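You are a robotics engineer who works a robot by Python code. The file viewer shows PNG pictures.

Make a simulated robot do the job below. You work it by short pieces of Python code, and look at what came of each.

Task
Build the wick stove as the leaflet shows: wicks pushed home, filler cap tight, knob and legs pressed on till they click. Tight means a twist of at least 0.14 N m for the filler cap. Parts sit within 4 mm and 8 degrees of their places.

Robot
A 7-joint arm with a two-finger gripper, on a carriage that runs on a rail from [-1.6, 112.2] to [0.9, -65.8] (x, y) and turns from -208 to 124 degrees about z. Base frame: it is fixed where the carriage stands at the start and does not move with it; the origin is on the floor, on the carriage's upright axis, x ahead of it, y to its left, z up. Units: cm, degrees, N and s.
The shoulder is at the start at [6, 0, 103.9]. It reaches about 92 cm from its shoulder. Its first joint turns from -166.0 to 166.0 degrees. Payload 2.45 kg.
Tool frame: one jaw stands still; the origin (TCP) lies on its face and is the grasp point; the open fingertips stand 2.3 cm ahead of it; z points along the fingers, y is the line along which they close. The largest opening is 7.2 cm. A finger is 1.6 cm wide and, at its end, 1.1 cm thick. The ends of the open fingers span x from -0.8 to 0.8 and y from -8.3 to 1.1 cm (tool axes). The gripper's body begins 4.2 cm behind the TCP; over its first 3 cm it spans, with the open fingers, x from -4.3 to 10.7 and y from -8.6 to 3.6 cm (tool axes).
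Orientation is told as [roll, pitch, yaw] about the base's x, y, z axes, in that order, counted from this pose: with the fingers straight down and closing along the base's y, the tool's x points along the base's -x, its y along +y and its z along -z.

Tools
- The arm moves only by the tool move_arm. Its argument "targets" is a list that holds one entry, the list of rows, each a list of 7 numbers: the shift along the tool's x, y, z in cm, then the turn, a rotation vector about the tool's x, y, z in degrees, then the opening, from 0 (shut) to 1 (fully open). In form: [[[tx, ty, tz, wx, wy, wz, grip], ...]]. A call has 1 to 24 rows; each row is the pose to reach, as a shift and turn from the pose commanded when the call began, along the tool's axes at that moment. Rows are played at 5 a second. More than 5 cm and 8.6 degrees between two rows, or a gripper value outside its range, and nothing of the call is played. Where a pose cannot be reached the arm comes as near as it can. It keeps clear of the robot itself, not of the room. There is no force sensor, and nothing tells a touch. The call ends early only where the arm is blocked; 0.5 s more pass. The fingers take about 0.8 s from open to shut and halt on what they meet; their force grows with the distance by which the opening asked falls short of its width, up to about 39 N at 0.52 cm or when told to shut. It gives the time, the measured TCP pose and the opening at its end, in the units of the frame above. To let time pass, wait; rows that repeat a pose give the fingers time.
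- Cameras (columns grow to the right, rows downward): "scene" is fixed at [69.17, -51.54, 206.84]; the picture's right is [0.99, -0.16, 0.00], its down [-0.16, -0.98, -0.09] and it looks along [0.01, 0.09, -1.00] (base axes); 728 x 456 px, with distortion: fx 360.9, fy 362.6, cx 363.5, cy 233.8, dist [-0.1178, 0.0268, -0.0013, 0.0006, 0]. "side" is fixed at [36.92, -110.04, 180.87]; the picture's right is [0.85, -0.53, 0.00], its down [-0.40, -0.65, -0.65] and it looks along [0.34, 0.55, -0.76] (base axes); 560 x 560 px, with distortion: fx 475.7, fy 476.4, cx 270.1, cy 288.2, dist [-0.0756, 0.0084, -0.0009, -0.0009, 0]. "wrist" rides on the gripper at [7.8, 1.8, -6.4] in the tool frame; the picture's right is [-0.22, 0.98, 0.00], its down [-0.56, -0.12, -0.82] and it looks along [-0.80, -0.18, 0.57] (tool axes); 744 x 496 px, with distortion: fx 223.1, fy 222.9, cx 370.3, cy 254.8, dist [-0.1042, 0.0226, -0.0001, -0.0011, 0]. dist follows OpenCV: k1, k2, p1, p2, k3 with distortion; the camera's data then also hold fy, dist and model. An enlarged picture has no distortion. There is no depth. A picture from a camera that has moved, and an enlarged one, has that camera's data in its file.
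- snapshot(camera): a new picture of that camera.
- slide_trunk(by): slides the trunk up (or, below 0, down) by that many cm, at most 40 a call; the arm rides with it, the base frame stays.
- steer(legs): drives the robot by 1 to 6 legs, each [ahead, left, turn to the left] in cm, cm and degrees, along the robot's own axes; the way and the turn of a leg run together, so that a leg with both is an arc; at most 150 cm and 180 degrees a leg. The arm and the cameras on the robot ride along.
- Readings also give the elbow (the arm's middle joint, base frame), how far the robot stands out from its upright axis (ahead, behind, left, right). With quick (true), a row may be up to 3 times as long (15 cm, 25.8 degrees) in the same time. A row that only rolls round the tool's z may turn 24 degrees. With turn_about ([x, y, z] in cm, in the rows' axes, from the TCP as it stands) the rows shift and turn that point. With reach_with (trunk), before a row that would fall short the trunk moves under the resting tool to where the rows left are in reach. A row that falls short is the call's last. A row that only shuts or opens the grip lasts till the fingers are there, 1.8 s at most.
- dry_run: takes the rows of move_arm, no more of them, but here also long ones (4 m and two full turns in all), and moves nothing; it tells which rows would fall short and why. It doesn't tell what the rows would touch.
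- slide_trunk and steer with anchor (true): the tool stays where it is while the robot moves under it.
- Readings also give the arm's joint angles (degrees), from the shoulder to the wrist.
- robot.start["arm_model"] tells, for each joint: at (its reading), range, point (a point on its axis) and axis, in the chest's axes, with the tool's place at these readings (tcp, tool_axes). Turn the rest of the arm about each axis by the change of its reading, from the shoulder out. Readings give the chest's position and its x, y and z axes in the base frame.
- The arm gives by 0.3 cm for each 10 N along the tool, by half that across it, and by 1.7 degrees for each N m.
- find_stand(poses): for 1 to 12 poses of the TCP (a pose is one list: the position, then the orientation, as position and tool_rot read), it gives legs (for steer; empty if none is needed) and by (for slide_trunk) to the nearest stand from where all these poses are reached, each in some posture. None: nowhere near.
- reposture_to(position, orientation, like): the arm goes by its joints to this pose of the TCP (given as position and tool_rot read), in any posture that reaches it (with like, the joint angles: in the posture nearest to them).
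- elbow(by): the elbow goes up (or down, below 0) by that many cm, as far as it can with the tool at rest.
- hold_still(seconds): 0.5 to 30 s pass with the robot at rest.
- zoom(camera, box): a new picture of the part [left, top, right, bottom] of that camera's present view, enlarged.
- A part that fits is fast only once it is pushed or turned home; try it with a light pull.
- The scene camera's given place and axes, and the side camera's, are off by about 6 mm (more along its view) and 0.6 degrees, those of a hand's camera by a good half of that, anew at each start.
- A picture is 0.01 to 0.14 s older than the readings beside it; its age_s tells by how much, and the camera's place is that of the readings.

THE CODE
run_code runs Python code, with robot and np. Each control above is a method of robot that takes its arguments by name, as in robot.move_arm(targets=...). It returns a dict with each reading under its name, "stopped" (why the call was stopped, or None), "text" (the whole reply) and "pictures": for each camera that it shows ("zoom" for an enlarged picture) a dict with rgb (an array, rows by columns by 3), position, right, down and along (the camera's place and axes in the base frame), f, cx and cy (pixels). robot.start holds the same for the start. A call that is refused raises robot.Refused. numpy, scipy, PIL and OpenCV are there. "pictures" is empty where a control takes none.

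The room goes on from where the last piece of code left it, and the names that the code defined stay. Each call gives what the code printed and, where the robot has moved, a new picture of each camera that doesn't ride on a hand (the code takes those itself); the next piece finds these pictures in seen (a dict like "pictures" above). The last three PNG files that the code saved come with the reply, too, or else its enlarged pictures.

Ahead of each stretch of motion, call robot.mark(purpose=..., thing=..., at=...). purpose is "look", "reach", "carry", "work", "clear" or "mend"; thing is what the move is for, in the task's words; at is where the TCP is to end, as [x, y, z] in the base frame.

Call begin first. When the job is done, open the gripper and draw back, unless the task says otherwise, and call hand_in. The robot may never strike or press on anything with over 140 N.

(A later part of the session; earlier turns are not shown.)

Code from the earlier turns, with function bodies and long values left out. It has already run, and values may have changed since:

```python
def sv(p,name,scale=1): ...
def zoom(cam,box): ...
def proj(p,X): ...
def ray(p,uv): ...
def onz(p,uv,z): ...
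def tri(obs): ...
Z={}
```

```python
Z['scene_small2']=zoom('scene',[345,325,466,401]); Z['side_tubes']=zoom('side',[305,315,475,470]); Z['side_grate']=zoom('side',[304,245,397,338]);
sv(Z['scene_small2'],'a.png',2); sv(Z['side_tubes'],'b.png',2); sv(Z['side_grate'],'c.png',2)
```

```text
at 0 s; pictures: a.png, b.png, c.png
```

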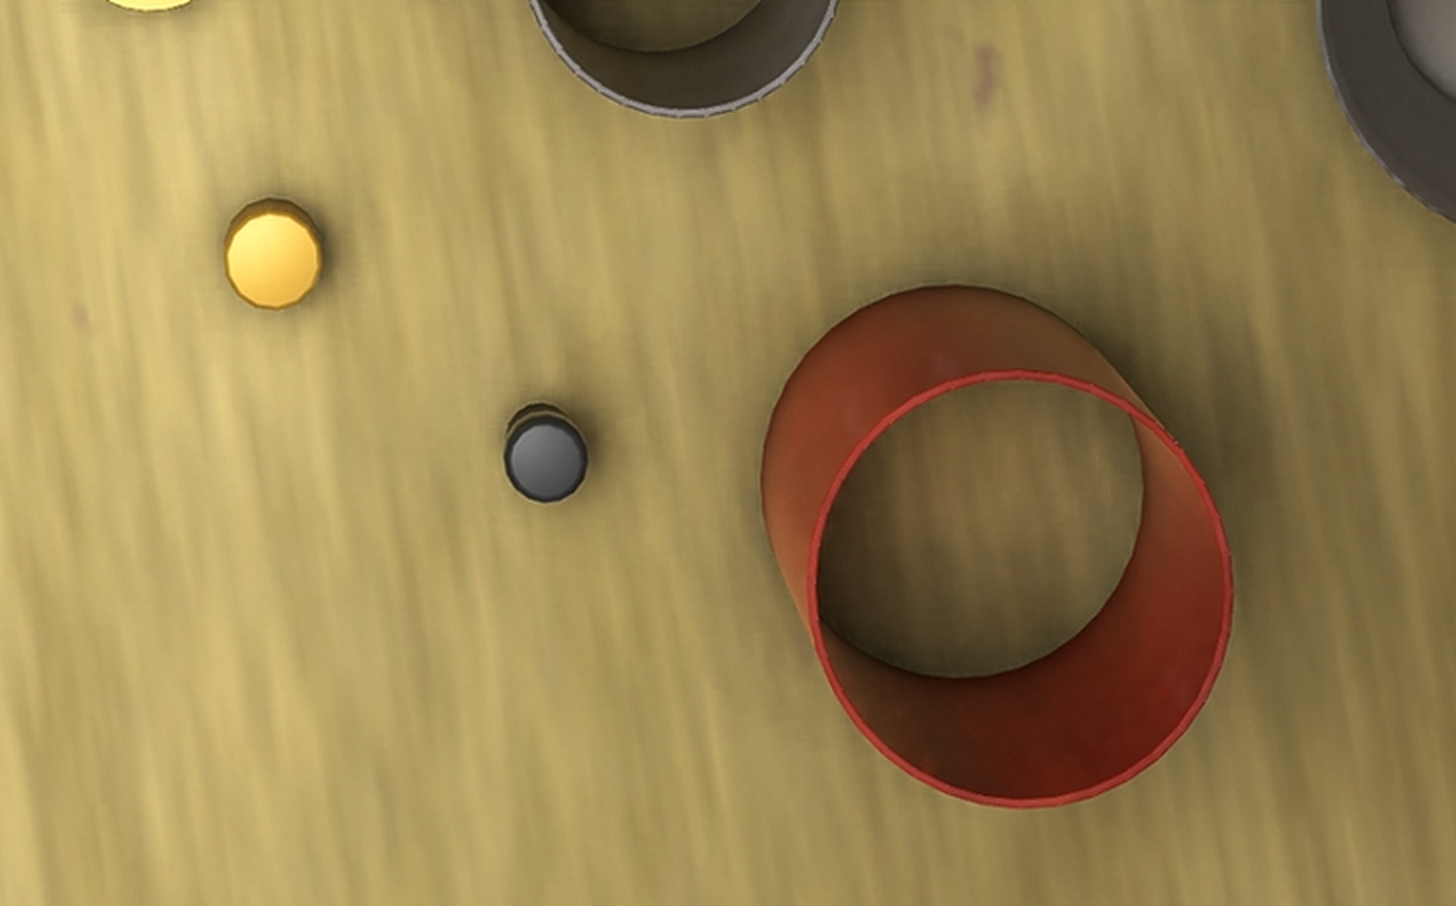

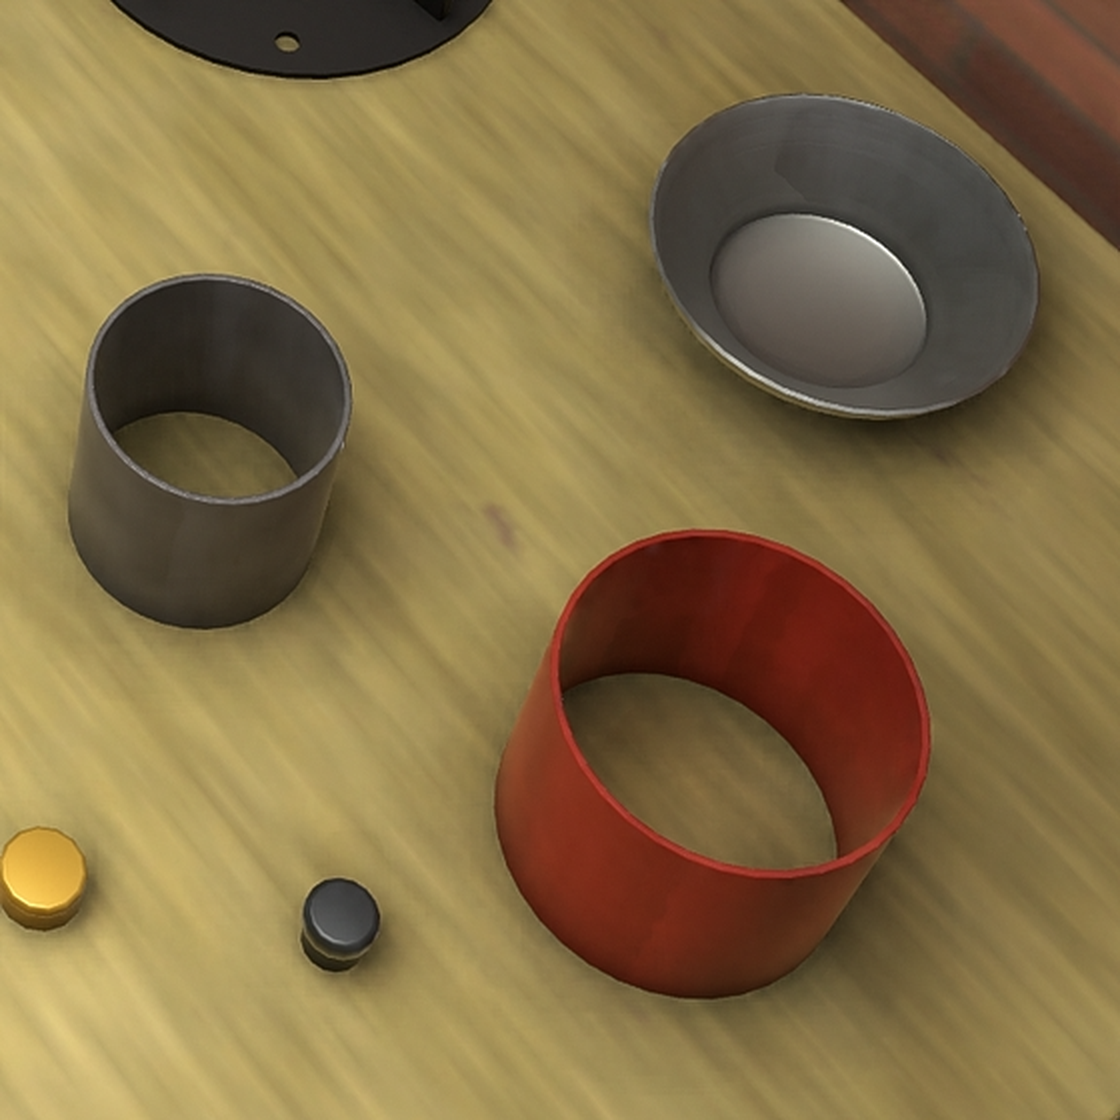

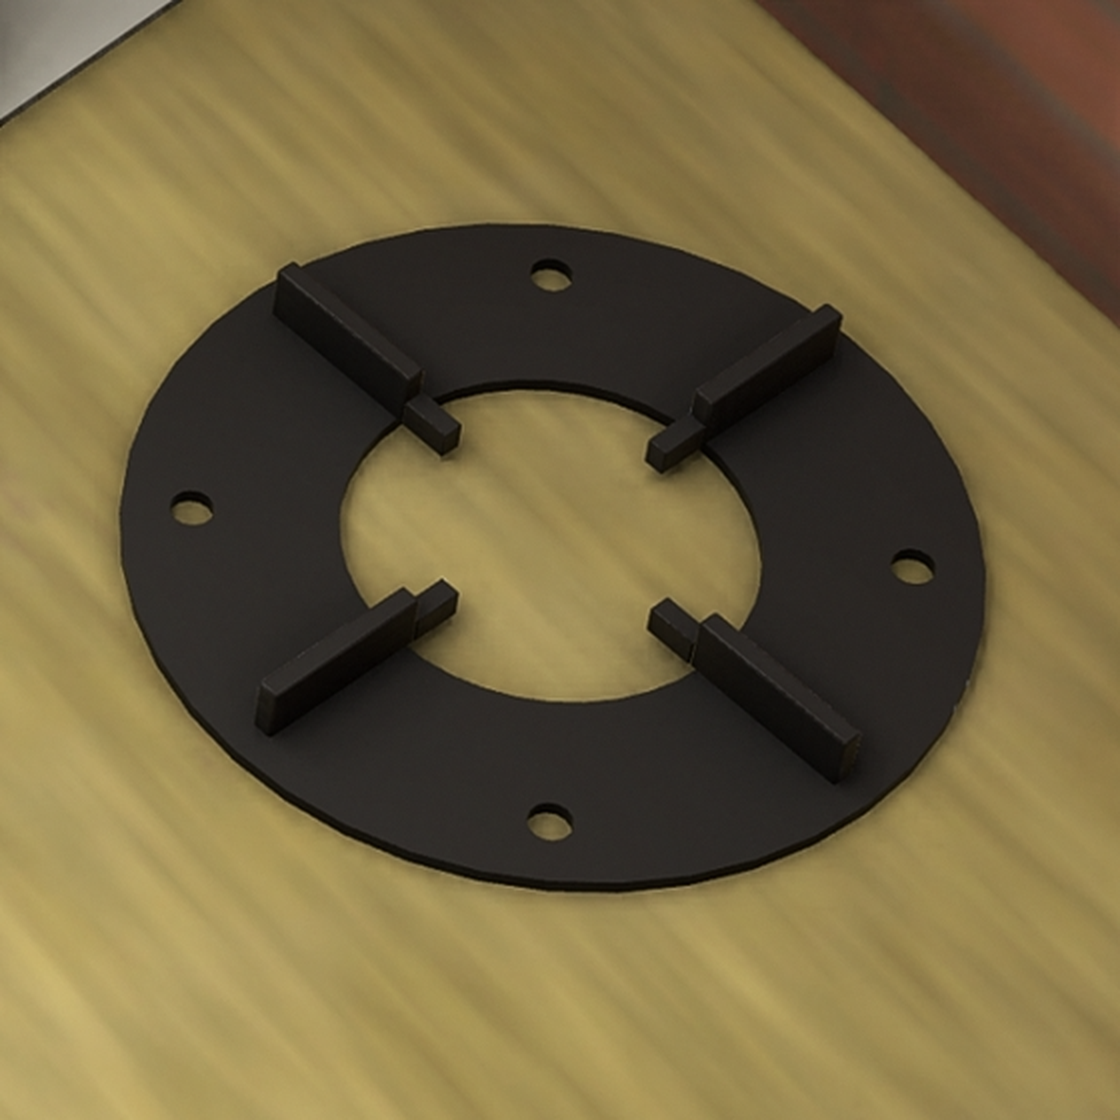

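```python
Z['scene_grate']=zoom('scene',[392,208,513,284]); Z['scene_pan']=zoom('scene',[410,285,531,361]);
W0=robot.snapshot(camera='wrist')['pictures']['wrist']; print({k:v for k,v in W0.items() if k!='rgb'})
sv(Z['scene_grate'],'a.png',2); sv(Z['scene_pan'],'b.png',2); sv(W0,'c.png',2)
```

```text
{'position': array([  8.23, -38.26, 116.94]), 'right': array([2.164e-01, 9.763e-01, 7.000e-04]), 'down': array([ 0.5584, -0.1244,  0.8203]), 'along': array([ 0.8009, -0.1771, -0.572 ]), 'f': 223.1, 'cx': 370.3, 'cy': 254.8, 'fy': 222.9, 'dist': array([-1.042e-01,  2.260e-02, -1.000e-04, -1.100e-03,  0.000e+00]), 'model': 'radial', 'age_s': 0.037}
at 0 s; pictures: a.png, b.png, c.png
```

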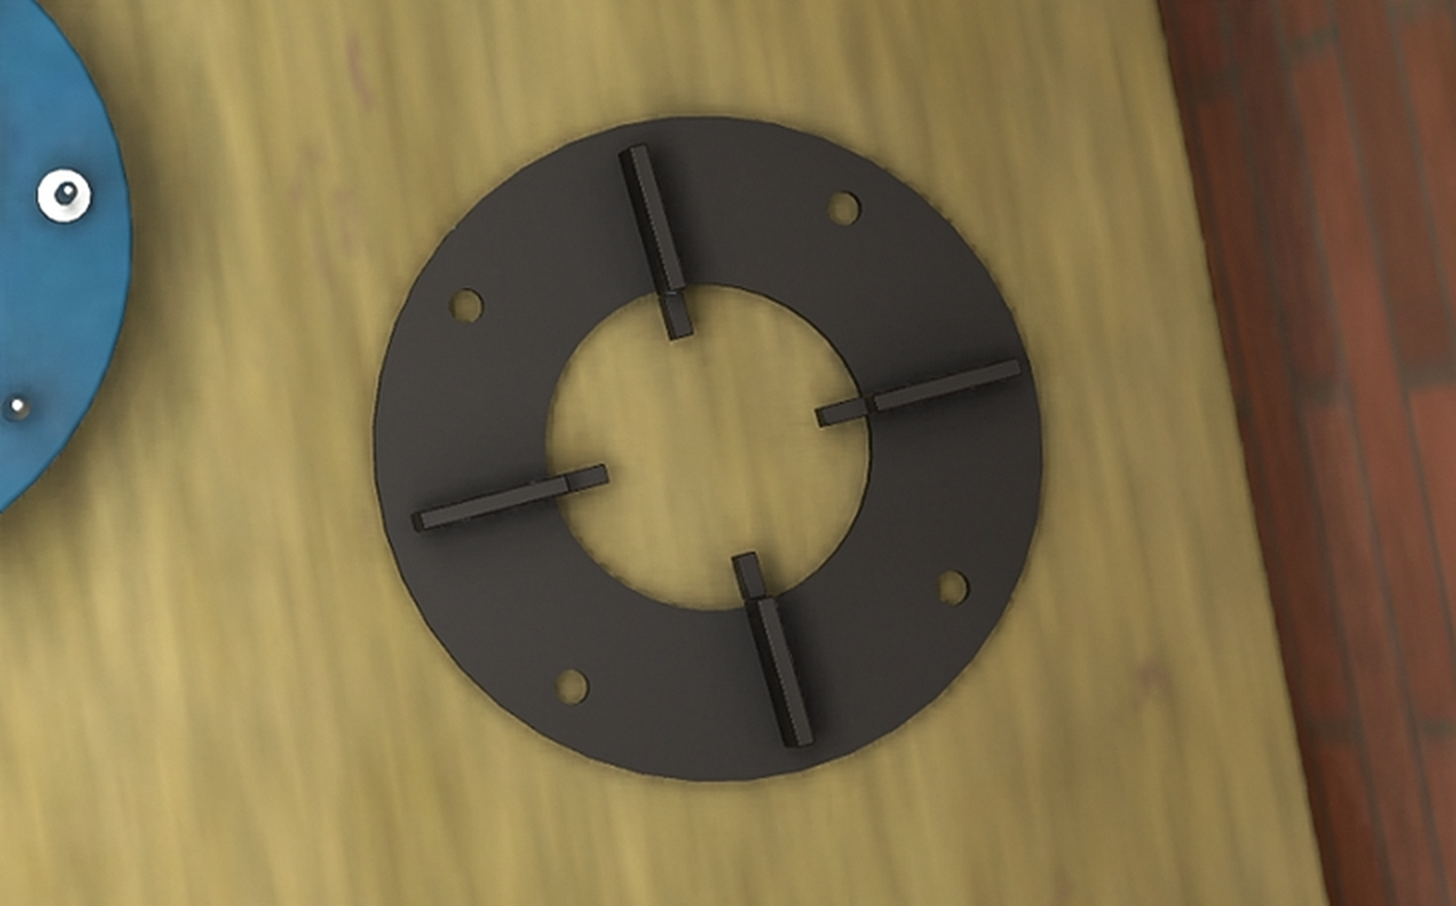

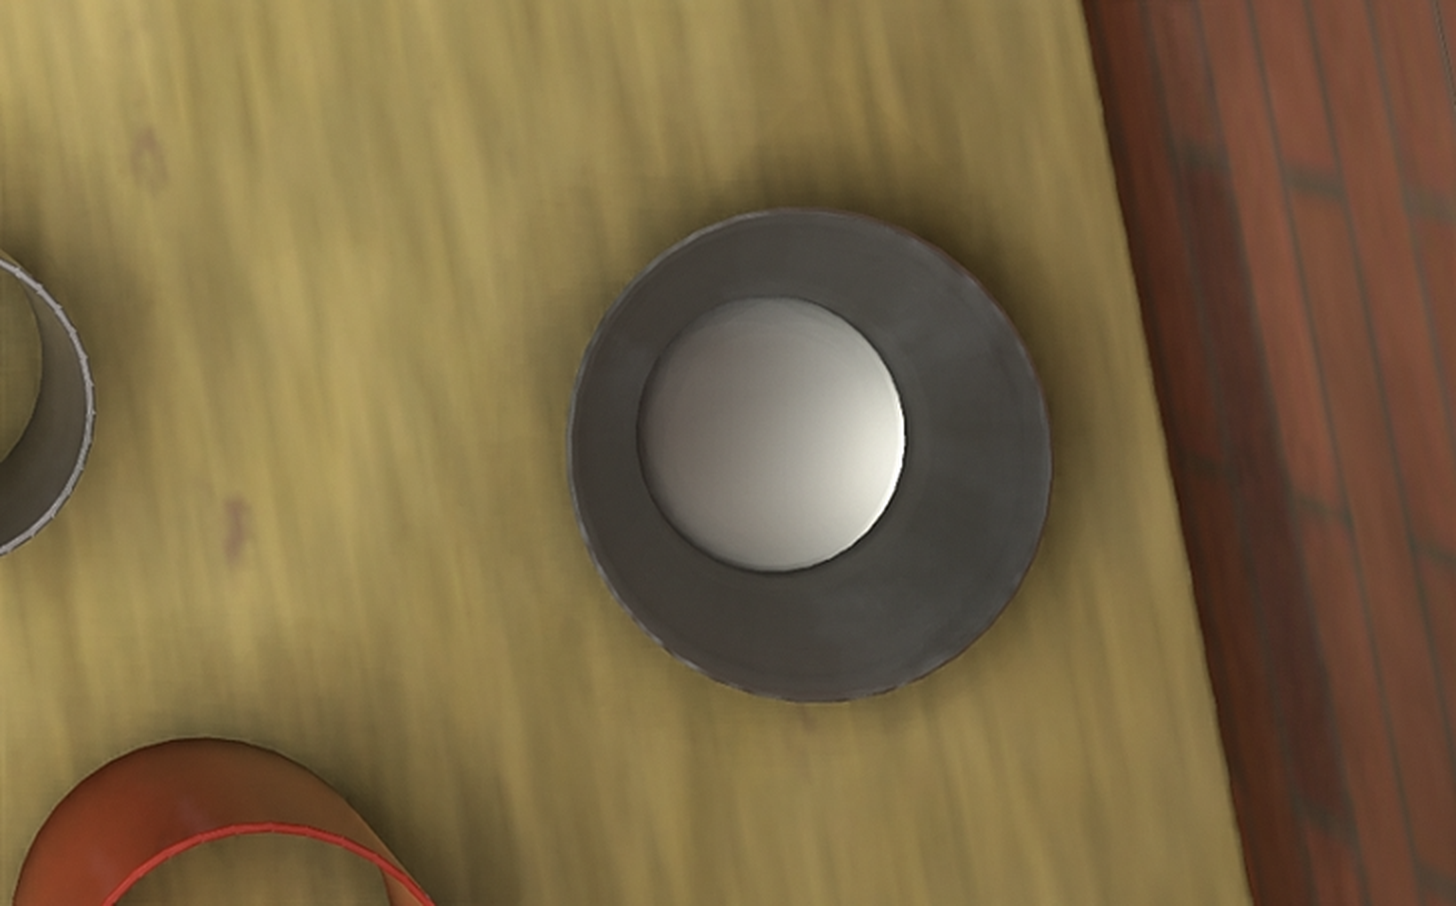

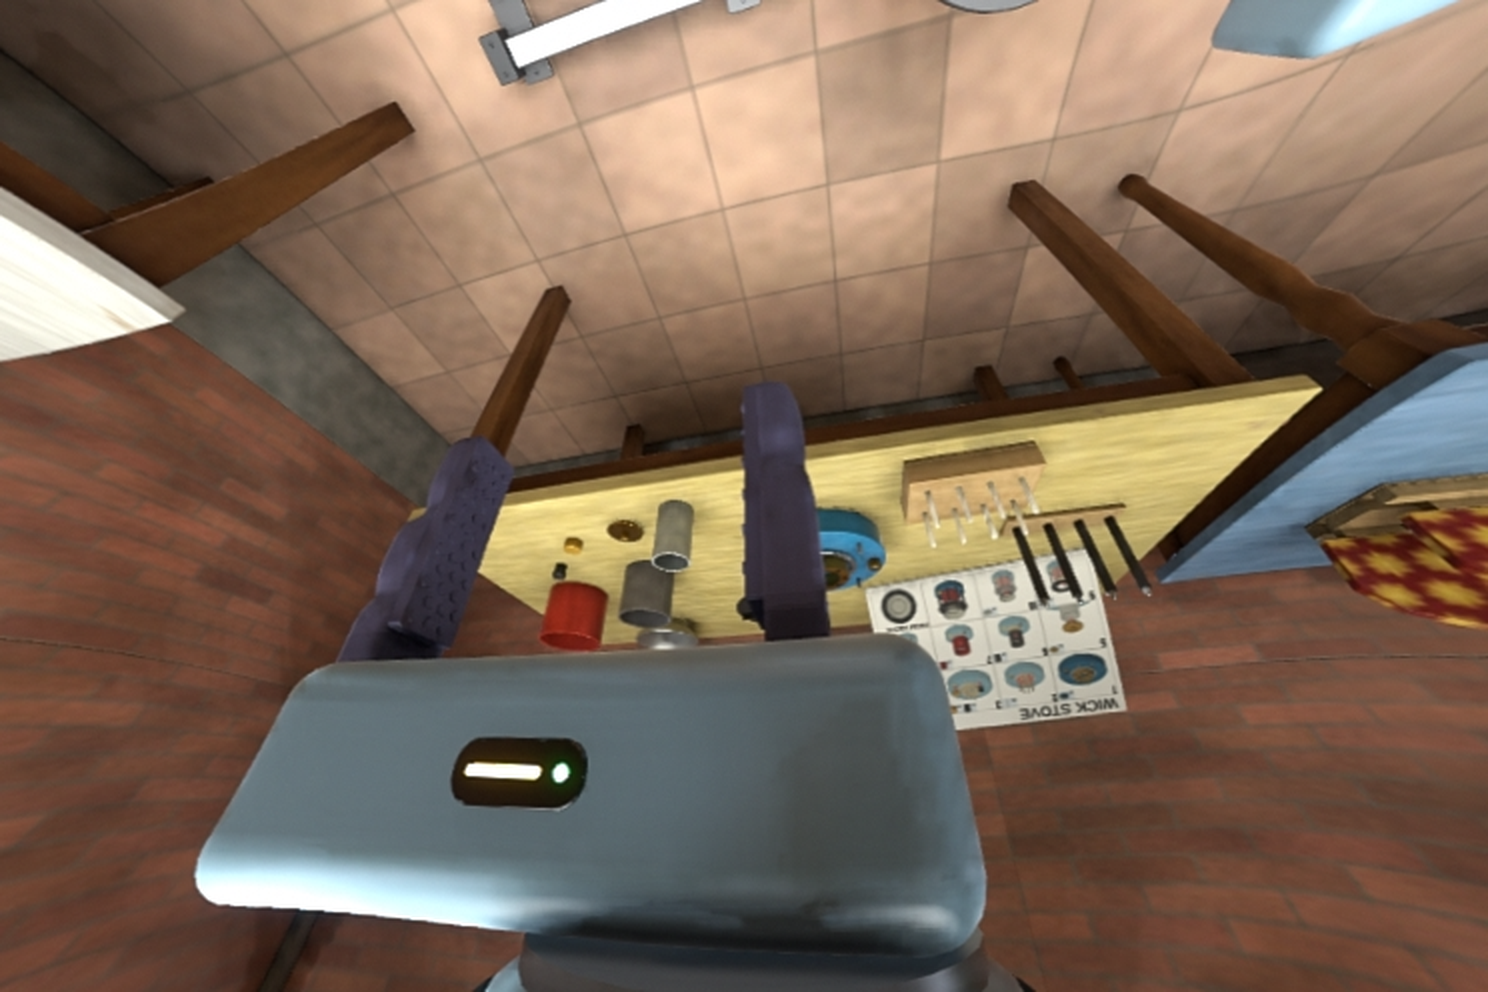

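```python
np.set_printoptions(precision=2,suppress=True,linewidth=160)
def h(uv,s=2): return (np.array(uv,float)-(s-1)/2)/s
OBS={}  # name -> list of (pic, uv)
def add(name,pic,uv,s=2): OBS.setdefault(name,[]).append((pic,h(uv,s)))
for i,(a,b) in enumerate(zip([(476,323),(598,306),(698,360),(718,455),(643,536),(516,553),(415,496),(399,401)],[(697,317),(791,340),(841,423),(817,516),(734,565),(639,541),(590,458),(614,365)])):
    add(f'hole{i}',Z['side_tank'],a); add(f'hole{i}',Z['scene_tank'],b)
for n,a,b in [('neck',(374,217),(672,158)),('stud0',(190,386),(477,268)),('stud1',(652,172),(891,209)),('stud2',(938,514),(953,621)),('stud3',(459,753),(536,681)),('spindle',(881,294),(1004,403))]:
    add(n,Z['side_tank'],a); add(n,Z['scene_tank'],b)
for i,(a,b) in enumerate(zip([(300,305),(374,407),(452,511),(531,619),(491,221),(568,320),(648,421),(729,526)],[(378,239),(400,372),(424,506),(447,640),(548,208),(572,341),(596,475),(620,610)])):
    add(f'wick{i}',Z['side_wick'],a); add(f'wick{i}',Z['scene_wick'],b)
for n,a,b in [('blk0',(207,449),(310,229)),('blk1',(576,282),(633,173)),('blk2',(906,702),(731,715)),('blk3',(523,890),(402,773)),('blk2b',(925,808),(736,739)),('blk3b',(552,996),(419,797))]:
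    add(n,Z['side_wick'],a); add(n,Z['scene_wick'],b)
for i,(a,b) in enumerate(zip([(362,160),(445,263),(531,368),(620,477)],[(661,85),(683,250),(707,417),(730,585)])):
    add(f'leg{i}',Z['side_leg'],a); add(f'leg{i}',Z['scene_leg'],b)
for i,(a,b) in enumerate(zip([(191,508),(551,275),(913,566),(550,821)],[(465,305),(843,208),(953,587),(571,686)])):
    add(f'gh{i}',Z['side_grate'],a); add(f'gh{i}',Z['scene_grate'],b)
add('tube1',Z['side_small'],(284,287)); add('tube1',Z['scene_small'],(338,217))
add('spr',Z['side_small'],(675,758)); add('spr',Z['scene_small'],(489,506))
add('sprd',Z['side_small'],(675,790)); add('sprd',Z['scene_small'],(491,502))
add('cap',Z['side_small2'],(318,677)); add('cap',Z['scene_small2'],(273,260))
add('knob',Z['side_small2'],(865,759)); add('knob',Z['scene_small2'],(547,459))
add('tube2',Z['side_tubes'],(220,388)); add('tube2',Z['scene_small'],(1046,541))
add('tube3',Z['side_tubes'],(741,704)); add('tube3',Z['scene_small2'],(1020,589))
add('pan',Z['side_tubes'],(845,255)); add('pan',Z['scene_pan'],(810,455))
add('panb',Z['side_tubes'],(819,300)); add('panb',Z['scene_pan'],(772,434))
P={}
for n,o in OBS.items():
    X,e=tri(o); P[n]=X; print(n,X,e)
```

```text
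hole0 [ 74.32 -35.6   85.26] [0.3, 0.3]
hole1 [ 76.84 -36.68  85.37] [0.31, 0.31]
hole2 [ 77.87 -39.26  85.46] [0.3, 0.3]
hole3 [ 76.81 -41.78  85.45] [0.25, 0.25]
hole4 [ 74.29 -42.8   85.36] [0.23, 0.23]
hole5 [ 71.76 -41.7   85.28] [0.21, 0.21]
hole6 [ 70.74 -39.13  85.19] [0.24, 0.24]
hole7 [ 71.79 -36.59  85.15] [0.28, 0.28]
neck [ 74.36 -30.78  84.19] [0.33, 0.33]
stud0 [ 68.37 -33.1   84.28] [0.27, 0.27]
stud1 [ 80.28 -33.28  84.64] [0.36, 0.36]
stud2 [ 80.2  -45.31  84.91] [0.23, 0.23]
stud3 [ 68.31 -45.16  84.5 ] [0.16, 0.16]
spindle [ 82.58 -39.36  84.94] [0.31, 0.31]
wick0 [ 58.41 -11.46  86.12] [0.45, 0.45]
wick1 [ 58.52 -15.5   86.16] [0.39, 0.39]
wick2 [ 58.68 -19.55  86.24] [0.34, 0.34]
wick3 [ 58.81 -23.57  86.28] [0.3, 0.3]
wick4 [ 63.4  -11.33  86.24] [0.48, 0.48]
wick5 [ 63.54 -15.38  86.27] [0.44, 0.44]
wick6 [ 63.69 -19.44  86.36] [0.39, 0.39]
wick7 [ 63.82 -23.49  86.44] [0.35, 0.35]
blk0 [55.87 -8.89 80.31] [0.48, 0.48]
blk1 [65.84 -8.86 80.85] [0.52, 0.52]
blk2 [ 66.41 -25.96  81.21] [0.35, 0.35]
blk3 [ 56.47 -26.13  80.84] [0.25, 0.25]
blk2b [ 66.4  -25.96  77.37] [0.32, 0.32]
blk3b [ 56.5  -26.18  76.97] [0.25, 0.25]
leg0 [76.6   8.75 91.82] [0.82, 0.82]
leg1 [76.53  3.71 91.84] [0.74, 0.74]
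leg2 [76.47 -1.38 91.95] [0.69, 0.69]
leg3 [76.39 -6.47 92.08] [0.63, 0.63]
gh0 [ 94.55 -44.1   79.08] [0.34, 0.34]
gh1 [106.2  -42.95  79.5 ] [0.45, 0.45]
gh2 [107.41 -54.78  79.76] [0.36, 0.36]
gh3 [ 95.75 -55.99  79.39] [0.23, 0.23]
tube1 [ 60.87 -59.62  86.81] [0.06, 0.06]
spr [ 63.64 -69.14  80.57] [0.16, 0.16]
sprd [ 63.64 -69.2   79.3 ] [0.14, 0.14]
cap [ 65.89 -79.91  80.39] [0.24, 0.24]
knob [ 73.16 -86.74  81.53] [0.22, 0.22]
tube2 [ 79.   -71.39  88.13] [0.05, 0.05]
tube3 [ 85.43 -90.05  89.59] [0.13, 0.13]
pan [104.87 -77.5   83.76] [0.14, 0.14]
panb [104.79 -77.39  80.51] [0.13, 0.13]
at 0 s; pictures: none, as the robot has not moved
```

```python
Z['scene_arm']=zoom('scene',[0,60,330,300]); sv(Z['scene_arm'],'a.png',2)
Z['scene_grip']=zoom('scene',[90,215,211,291]); sv(Z['scene_grip'],'b.png',2)
Z['wrist_f']=zoom('wrist',[170,160,470,360]); sv(Z['wrist_f'],'c.png',2)
for name,poses in dict(spindle_down=[[82.6,-39.4,87,0,0,0]],spindle20=[[82.6,-39.4,87,0,20,180]],grate55=[[94,-50,81,0,55,180]],grate45=[[93,-50,81,0,45,180]],pan35=[[97,-76.5,84.5,0,35,180]],pan60=[[96,-76.5,84.5,0,60,180]],pan80=[[96.5,-76.5,84.5,0,80,180]],pan90=[[97,-76.5,84.5,0,90,175]]).items():
    try:
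        r=robot.find_stand(poses=poses); print(name,r['text'])
    except Exception as e: print(name,'ERR',e)
```

```text
spindle_down legs: None
by: None
spindle20 legs: None
by: None
grate55 legs: None
by: None
grate45 legs: None
by: None
pan35 legs: None
by: None
pan60 legs: None
by: None
pan80 legs: None
by: None
pan90 legs: None
by: None
at 0 s; pictures: scene, side, a.png, b.png, c.png
```

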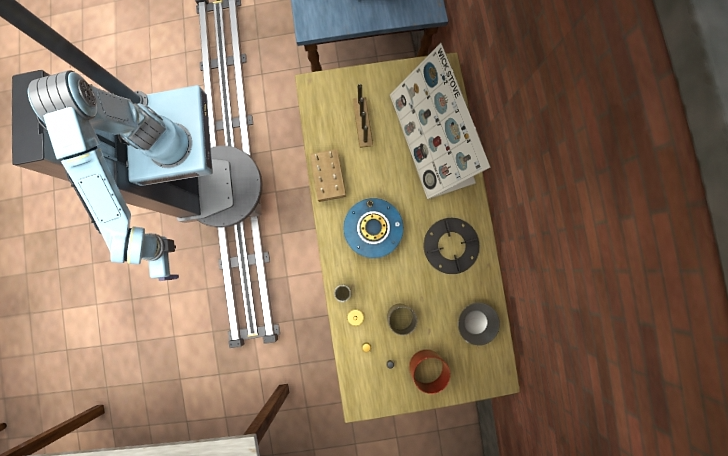

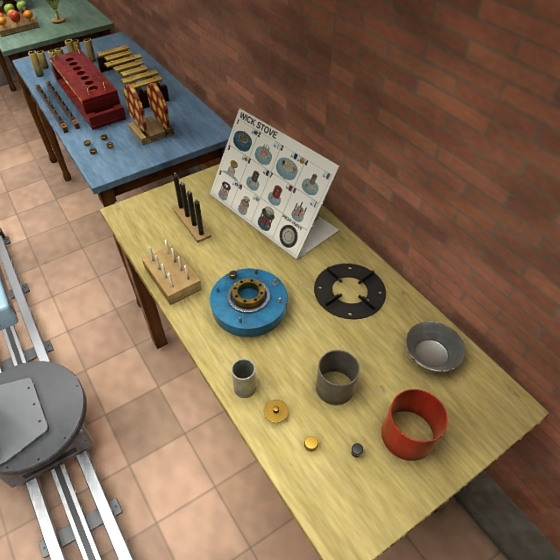

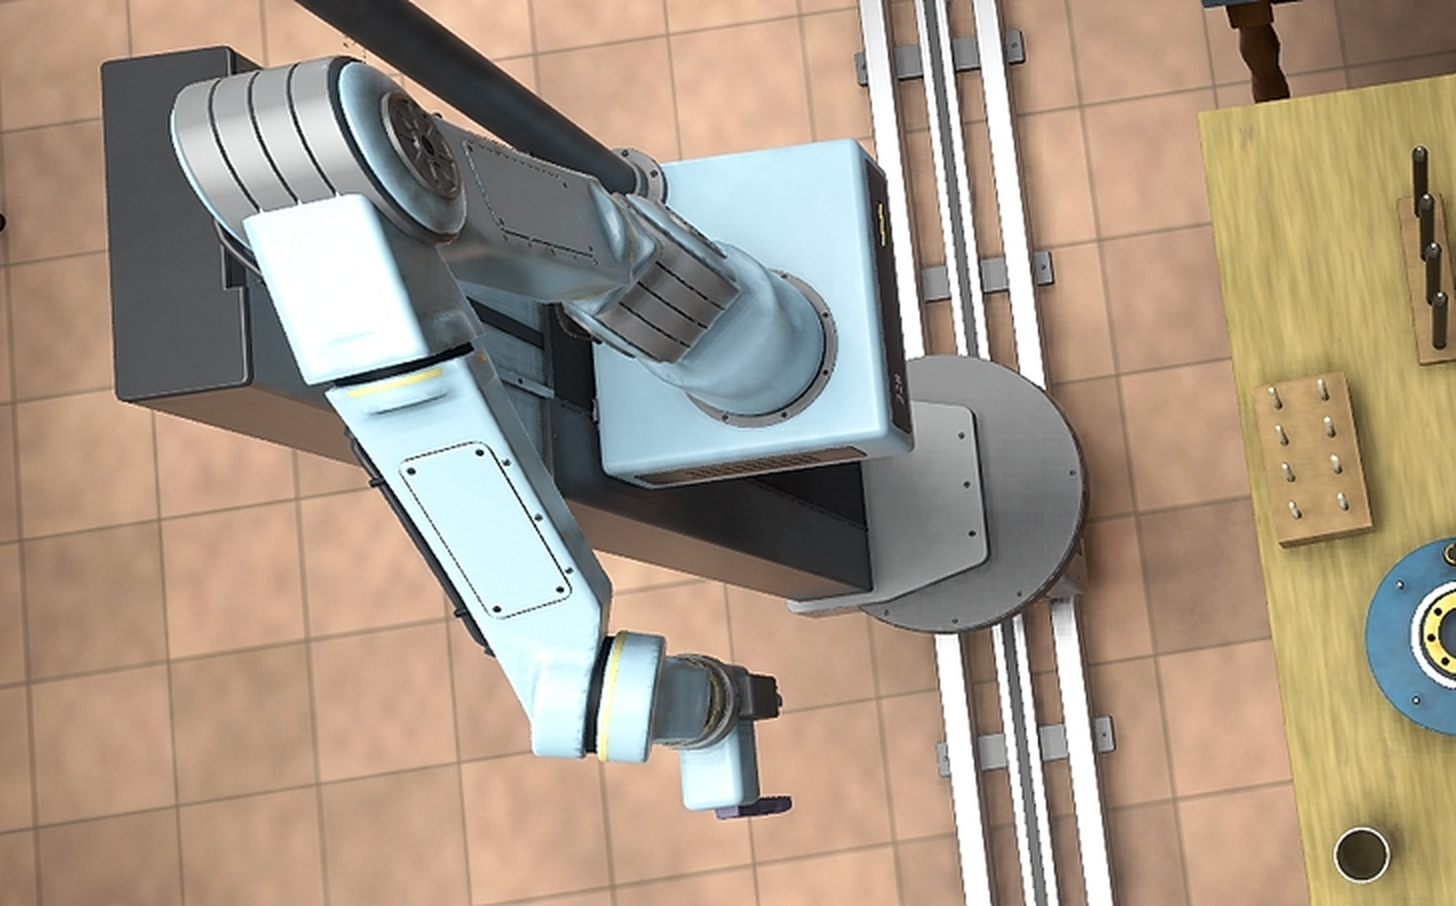

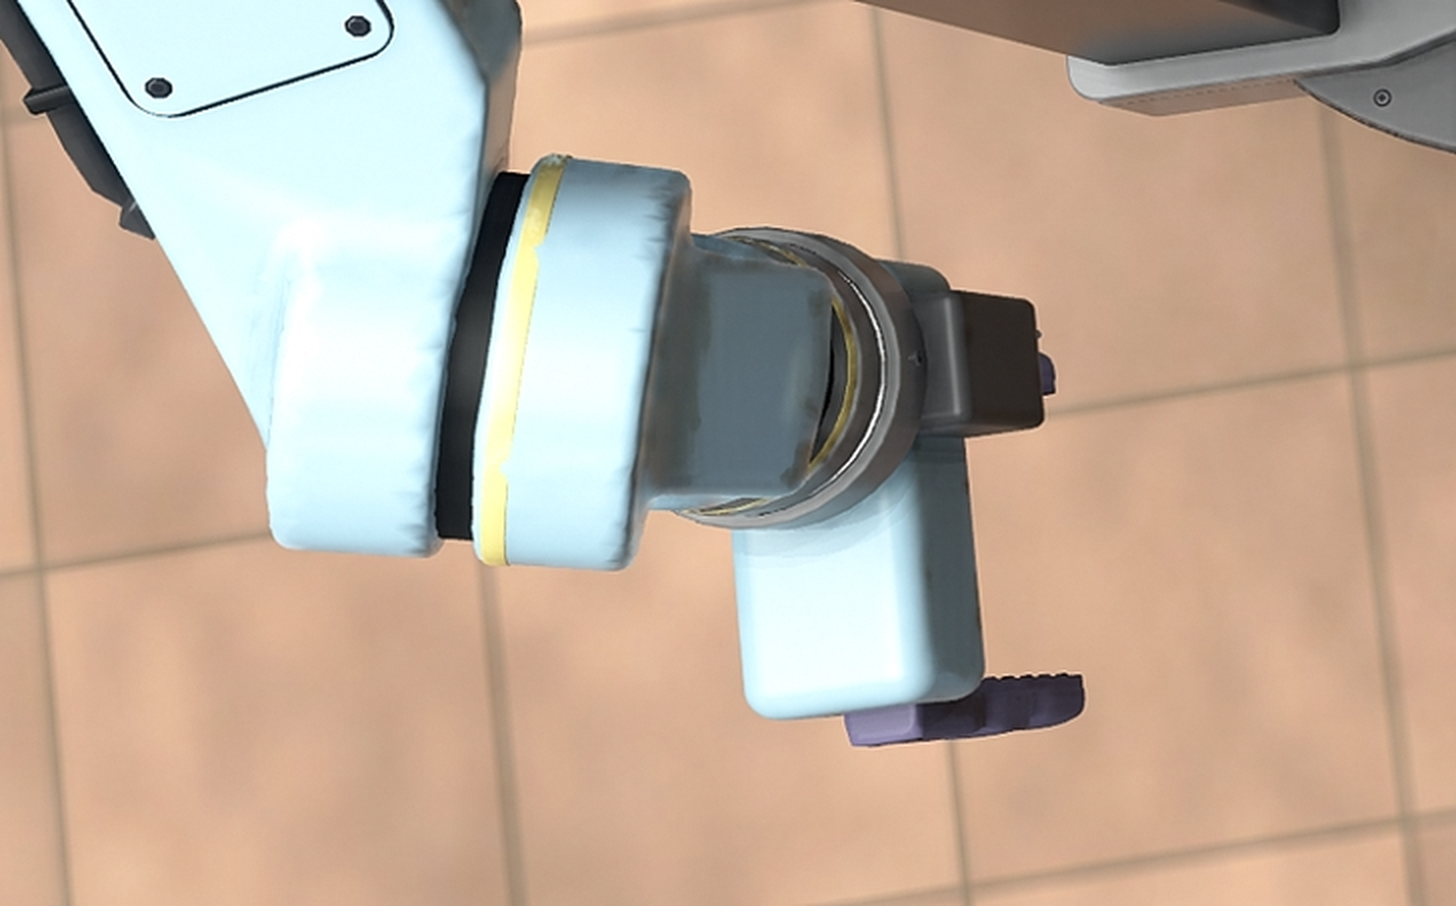

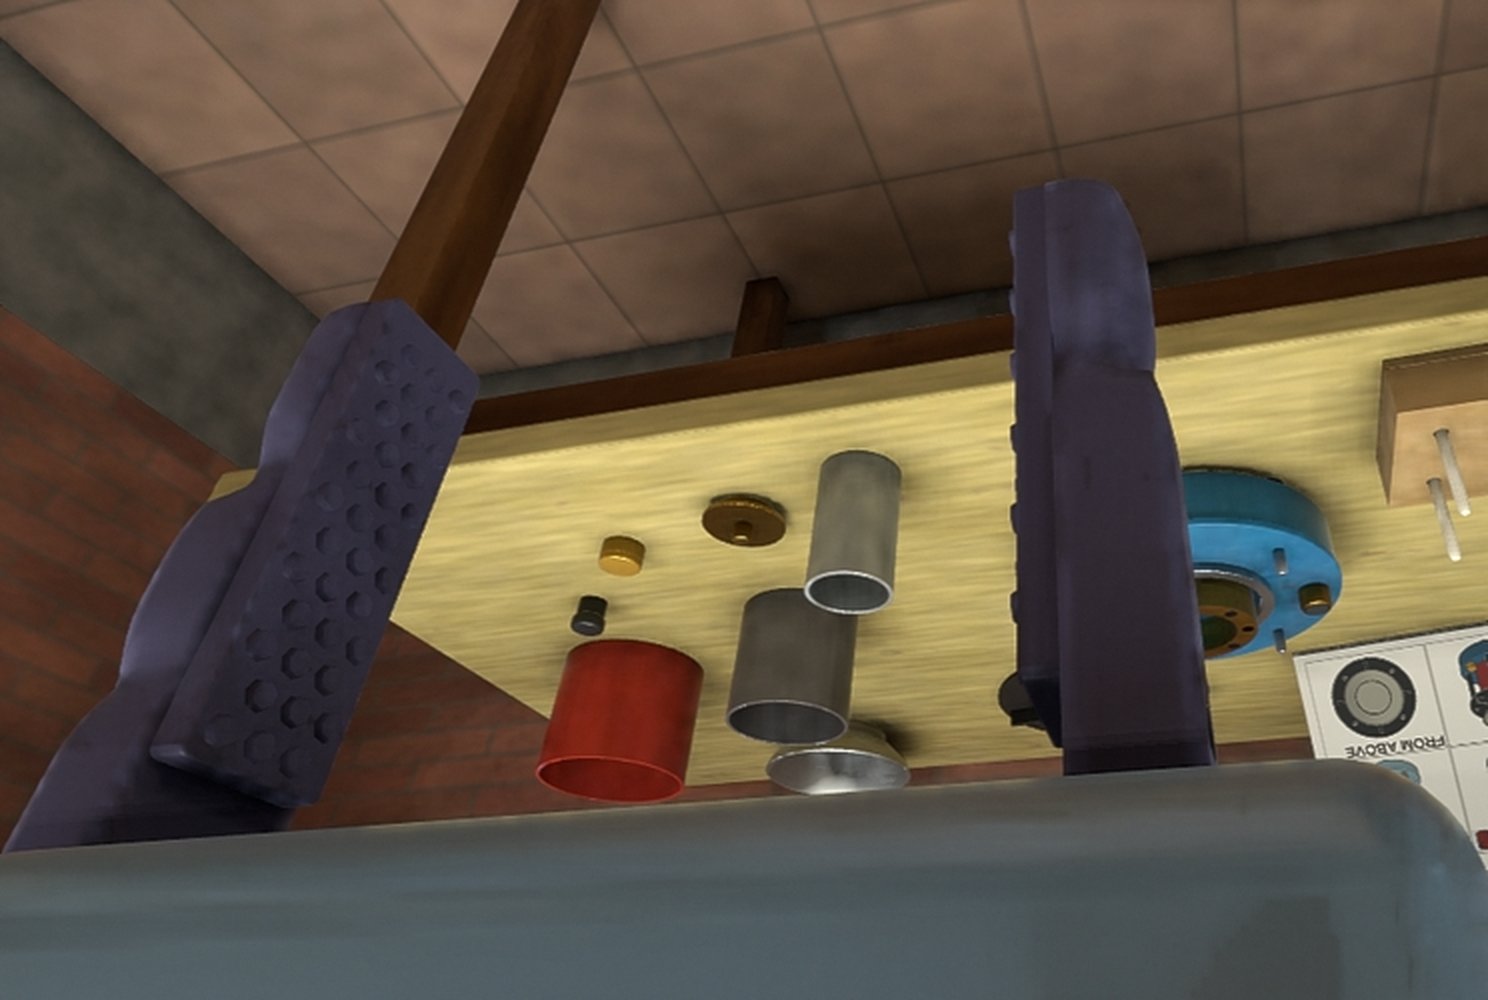

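```python
from scipy.spatial.transform import Rotation as Rot, Slerp
from scipy.optimize import least_squares
R0=np.diag([-1.,1,-1])
def RPY(r,p,y): return Rot.from_euler('xyz',[r,p,y],degrees=True).as_matrix()@R0
def toRPY(R): return Rot.from_matrix(R@R0.T).as_euler('xyz',degrees=True)
AM=robot.start['arm_model']
q0=np.array(AM['at']); PT=np.array(AM['point']); AX=np.array(AM['axis']); AX/=np.linalg.norm(AX,axis=1,keepdims=True); RNG=np.array(AM['range'])
print(AM['tool_axes'])
def fk(q,full=False):
    R=np.eye(3); t=np.zeros(3); pts=[]; axs=[]
    for i in range(7):
        pts.append(R@PT[i]+t); axs.append(R@AX[i])
        Ri=Rot.from_rotvec(AX[i]*np.radians(q[i]-q0[i])).as_matrix()
        t=t+R@(PT[i]-Ri@PT[i]); R=R@Ri
    p=R@np.array(AM['tcp'])+t; Rt=R@np.array(AM['tool_axes']).T
    return (p,Rt,np.array(pts),np.array(axs)) if full else (p,Rt)
p,R,pts,axs=fk(np.array([0,90,0,2,0,0,0.]),True); print(p,R,pts,axs)
cmd_p=np.array([16.03,-39.84,110.68]); cmd_R=RPY(0,0,0)
def row(p,R,g,p0=None,Rc=None):
    p0=cmd_p if p0 is None else p0; Rc=cmd_R if Rc is None else Rc
    return [float(v) for v in list(Rc.T@(np.array(p,float)-p0))+list(np.degrees(Rot.from_matrix(Rc.T@R).as_rotvec()))+[g]]
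for x in [70,74,76,78,80]:
    print(x,'down',robot.find_stand(poses=[[x,-39.4,87,0,0,0]])['text'].replace('\n',' '))
for x in [74,78,80,82,84,86]:
    print(x,'20/180',robot.find_stand(poses=[[x,-39.4,87,0,20,180]])['text'].replace('\n',' '),'| 20/0',robot.find_stand(poses=[[x,-39.4,87,0,-20,0]])['text'].replace('\n',' '))
for x in [84,88,90,92,94,96,98]:
    print(x,'90/180',robot.find_stand(poses=[[x,-39.4,87,0,85,180]])['text'].replace('\n',' '),'| 90/0',robot.find_stand(poses=[[x,-39.4,87,0,-85,0]])['text'].replace('\n',' '))
```

```text
[[-1.0, -0.0001, 0.0], [-0.0001, 1.0, -0.0006], [0.0, -0.0006, -1.0]]
[97.26  0.01 -1.76] [[-0.03 -0.    1.  ]
 [ 0.    1.    0.  ]
 [-1.    0.   -0.03]] [[  6.     0.   -16.84]
 [  6.     0.     0.  ]
 [ 18.18   0.     0.  ]
 [ 46.59  -0.    -3.82]
 [ 57.09  -0.    -0.37]
 [ 79.11   0.    -1.13]
 [ 86.11   0.    -1.37]] [[ 0.    0.   -1.  ]
 [ 0.    1.    0.  ]
 [ 1.   -0.   -0.  ]
 [ 0.    1.   -0.  ]
 [ 1.    0.   -0.03]
 [ 0.5   0.87 -0.02]
 [ 1.    0.   -0.03]]
70 down legs: [[0.44, -31.04, 0.0]] by: 0.0
74 down legs: [[0.44, -31.04, 0.0]] by: 0.0
76 down legs: [[0.51, -36.13, 0.0]] by: 0.0
78 down legs: None by: None
80 down legs: None by: None
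74 20/180 legs: [[0.44, -31.04, 0.0]] by: 0.0 | 20/0 legs: [[0.44, -31.04, 0.0]] by: 0.0
78 20/180 legs: [[0.44, -31.04, 0.0]] by: 0.0 | 20/0 legs: [[0.44, -31.04, 0.0]] by: 0.0
80 20/180 legs: [[0.44, -31.04, 0.0]] by: 0.0 | 20/0 legs: [[0.44, -31.04, 0.0]] by: 0.0
82 20/180 legs: [[0.51, -36.13, 0.0]] by: 0.0 | 20/0 legs: [[0.51, -36.13, 0.0]] by: 0.0
84 20/180 legs: None by: None | 20/0 legs: None by: None
86 20/180 legs: None by: None | 20/0 legs: None by: None
84 90/180 legs: [[0.44, -31.04, 0.0]] by: -10.0 | 90/0 legs: [[0.44, -31.04, 0.0]] by: -10.0
88 90/180 legs: [[0.44, -31.04, 0.0]] by: -10.0 | 90/0 legs: [[0.44, -31.04, 0.0]] by: -10.0
90 90/180 legs: [[0.44, -31.04, 0.0]] by: -10.0 | 90/0 legs: [[0.44, -31.04, 0.0]] by: -10.0
92 90/180 legs: [[0.44, -31.04, 0.0]] by: -10.0 | 90/0 legs: [[0.44, -31.04, 0.0]] by: -10.0
94 90/180 legs: [[0.51, -36.13, 0.0]] by: -10.0 | 90/0 legs: [[0.51, -36.13, 0.0]] by: -10.0
96 90/180 legs: None by: None | 90/0 legs: None by: None
98 90/180 legs: None by: None | 90/0 legs: None by: None
at 0 s; pictures: scene, side
```

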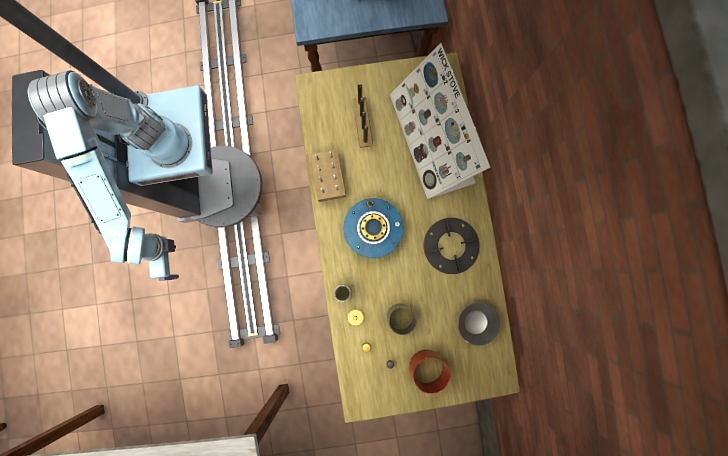

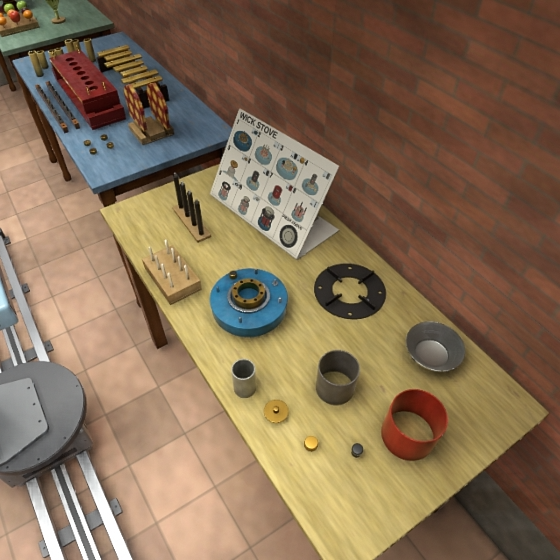

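```python
def dry(seq,**k):
    rows=[row(p,R,1.0) for p,R in seq]
    try:
        return robot.dry_run(targets=[rows],**k)['text']
    except Exception as e: return 'ERR '+str(e)
for x in [76,77,78,79,80]:
    print(x,dry([([50,-10,100],RPY(0,0,0)),([x,0,87],RPY(0,0,0))]))
for x in [93,95,96,97,98]:
    print(x,dry([([50,-10,100],RPY(0,-30,0)),([x,0,103],RPY(0,-88,0))]))
print(dry([([40,-25,105],RPY(0,5,90)),([60,-10,95],RPY(0,20,180))]))
print(dry([([40,-25,105],RPY(0,5,-90)),([60,-10,95],RPY(0,20,180))]))
```

```text
76 every row is in reach
77 every row is in reach
78 every row is in reach
79 every row is in reach
80 would fall short: row 2 (row 2: the arm is stretched; short by 0.9 cm and 0.0 degrees; no clear posture reaches the last pose from here; it does with the tool turned by [21.0, -21.0, 0.0] degrees about the base axes; with reach_with the robot looks for a place from which the rows are in reach)
93 every row is in reach
95 every row is in reach
96 every row is in reach
97 every row is in reach
98 would fall short: row 2 (row 2: the arm is stretched; short by 0.5 cm and 0.0 degrees; no clear posture reaches the last pose from here; with reach_with the robot looks for a place from which the rows are in reach)
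every row is in reach
every row is in reach
at 0 s; pictures: scene, side
```

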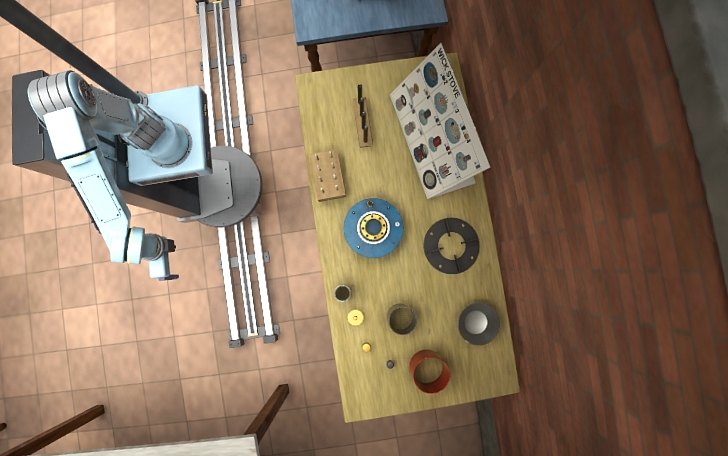

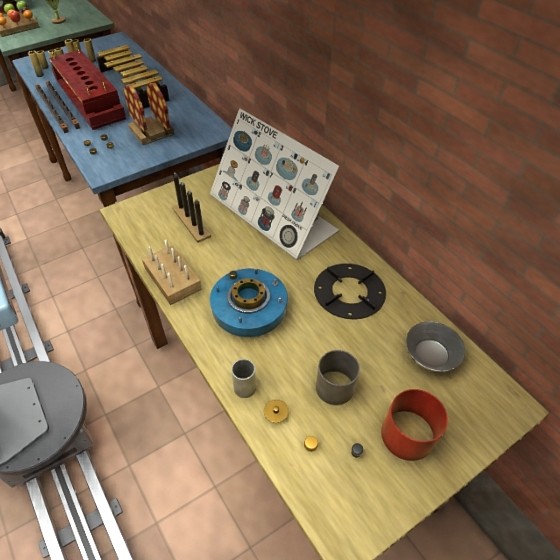

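```python
def ik_step(q,p,R,iters=30,lam=0.02):
    q=np.array(q,float)
    for _ in range(iters):
        pc,Rc,pts,axs=fk(q,True)
        e=np.r_[(p-pc)/30,Rot.from_matrix(R@Rc.T).as_rotvec()]
        if np.linalg.norm(e)<1e-5: break
        J=np.vstack([np.cross(axs,pc-pts).T/30,axs.T])
        dq=J.T@np.linalg.solve(J@J.T+lam**2*np.eye(6),e)
        q=q+np.degrees(dq)
    pc,Rc=fk(q)
    return q,np.linalg.norm(p-pc)
def sim(q,seq,chest,heading=0,verbose=True):
    Rh=Rot.from_euler('z',heading,degrees=True).as_matrix(); chest=np.array(chest,float)
    p,R=fk(q)
    for (p1,R1) in seq:
        p1=Rh.T@(np.array(p1,float)-chest); R1=Rh.T@R1
        sl=Slerp([0,1],Rot.from_matrix([R,R1])); n=25
        for s in np.linspace(0,1,n+1)[1:]:
            q,e=ik_step(q,p+(p1-p)*s,sl(s).as_matrix())
        p,R=p1,R1
        if verbose: print(np.round(q),round(e,2),'elbow',Rh@fk(q,True)[2][3]+chest)
    return q
qs=np.array(robot.start['joint angles'])
ch=[0.6,-45,104]
for mid in [90,-90]:
    print('via',mid)
    sim(qs,[([40,-60,105],RPY(0,5,mid)),([60,-20,95],RPY(0,20,180)),([74,-39,88],RPY(0,20,180)),([74,-31,86],RPY(0,0,180))],ch)
print('yaw0')
sim(qs,[([40,-60,105],RPY(0,-5,0)),([60,-20,95],RPY(0,-20,0)),([74,-39,88],RPY(0,-20,0)),([74,-31,86],RPY(0,0,0))],ch)
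```

```text
via 90
[  18.    9.   -5.  126.  -19.   50. -121.] 0.0 elbow [ 16.47 -48.48 143.4 ]
[ -19.   40.   14.   98.  -47.   35. -130.] 0.0 elbow [ 33.58 -34.96 132.87]
[   6.   56.   20.   79.  -45.   36. -158.] 0.0 elbow [ 42.25 -47.24 123.65]
[  -3.   68.   23.   53.  -44.   74. -177.] 0.0 elbow [ 45.44 -41.57 115.9 ]
via -90
[  2.  12. -28. 124.  -2.  57.  36.] 0.0 elbow [ 18.46 -47.17 142.94]
[-57.  48. -46.  98.  35.  38. 162.] 0.0 elbow [ 26.14 -19.81 129.41]
[-24.  59. -34.  79.  38.  40. 142.] 0.0 elbow [ 40.78 -31.96 121.99]
[-26.  71. -39.  53.  18.  79. 151.] 0.0 elbow [ 43.   -29.81 114.31]
yaw0
[ 12.   9. -14. 127.  -5.  47. -43.] 0.0 elbow [ 15.99 -48.03 143.56]
[-38.  40. -15.  98.  -6.  29.  19.] 0.0 elbow [ 29.86 -27.92 132.8 ]
[-8. 54. -3. 79. -6. 31. -3.] 0.0 elbow [ 41.59 -40.62 124.46]
[-13.  66.  -4.  53. -15.  71. -10.] 0.0 elbow [ 44.33 -36.26 116.72]
at 0 s; pictures: none, as the robot has not moved
```

```python
Z['w0_a']=zoom('wrist',[400,215,524,298]); Z['w0_b']=zoom('wrist',[255,245,379,328]); Z['w0_c']=zoom('wrist',[480,235,604,318])
sv(Z['w0_a'],'a.png',2); sv(Z['w0_b'],'b.png',2); sv(Z['w0_c'],'c.png',2)
print({k:v for k,v in Z['w0_a'].items() if k!='rgb'})
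```

```text
{'position': array([  8.23, -38.26, 116.94]), 'right': array([0.22, 0.98, 0.  ]), 'down': array([ 0.56, -0.12,  0.82]), 'along': array([ 0.8 , -0.18, -0.57]), 'f': 1249.3, 'cx': -166.9, 'cy': 239.9, 'age_s': 0.037}
at 0 s; pictures: a.png, b.png, c.png
```

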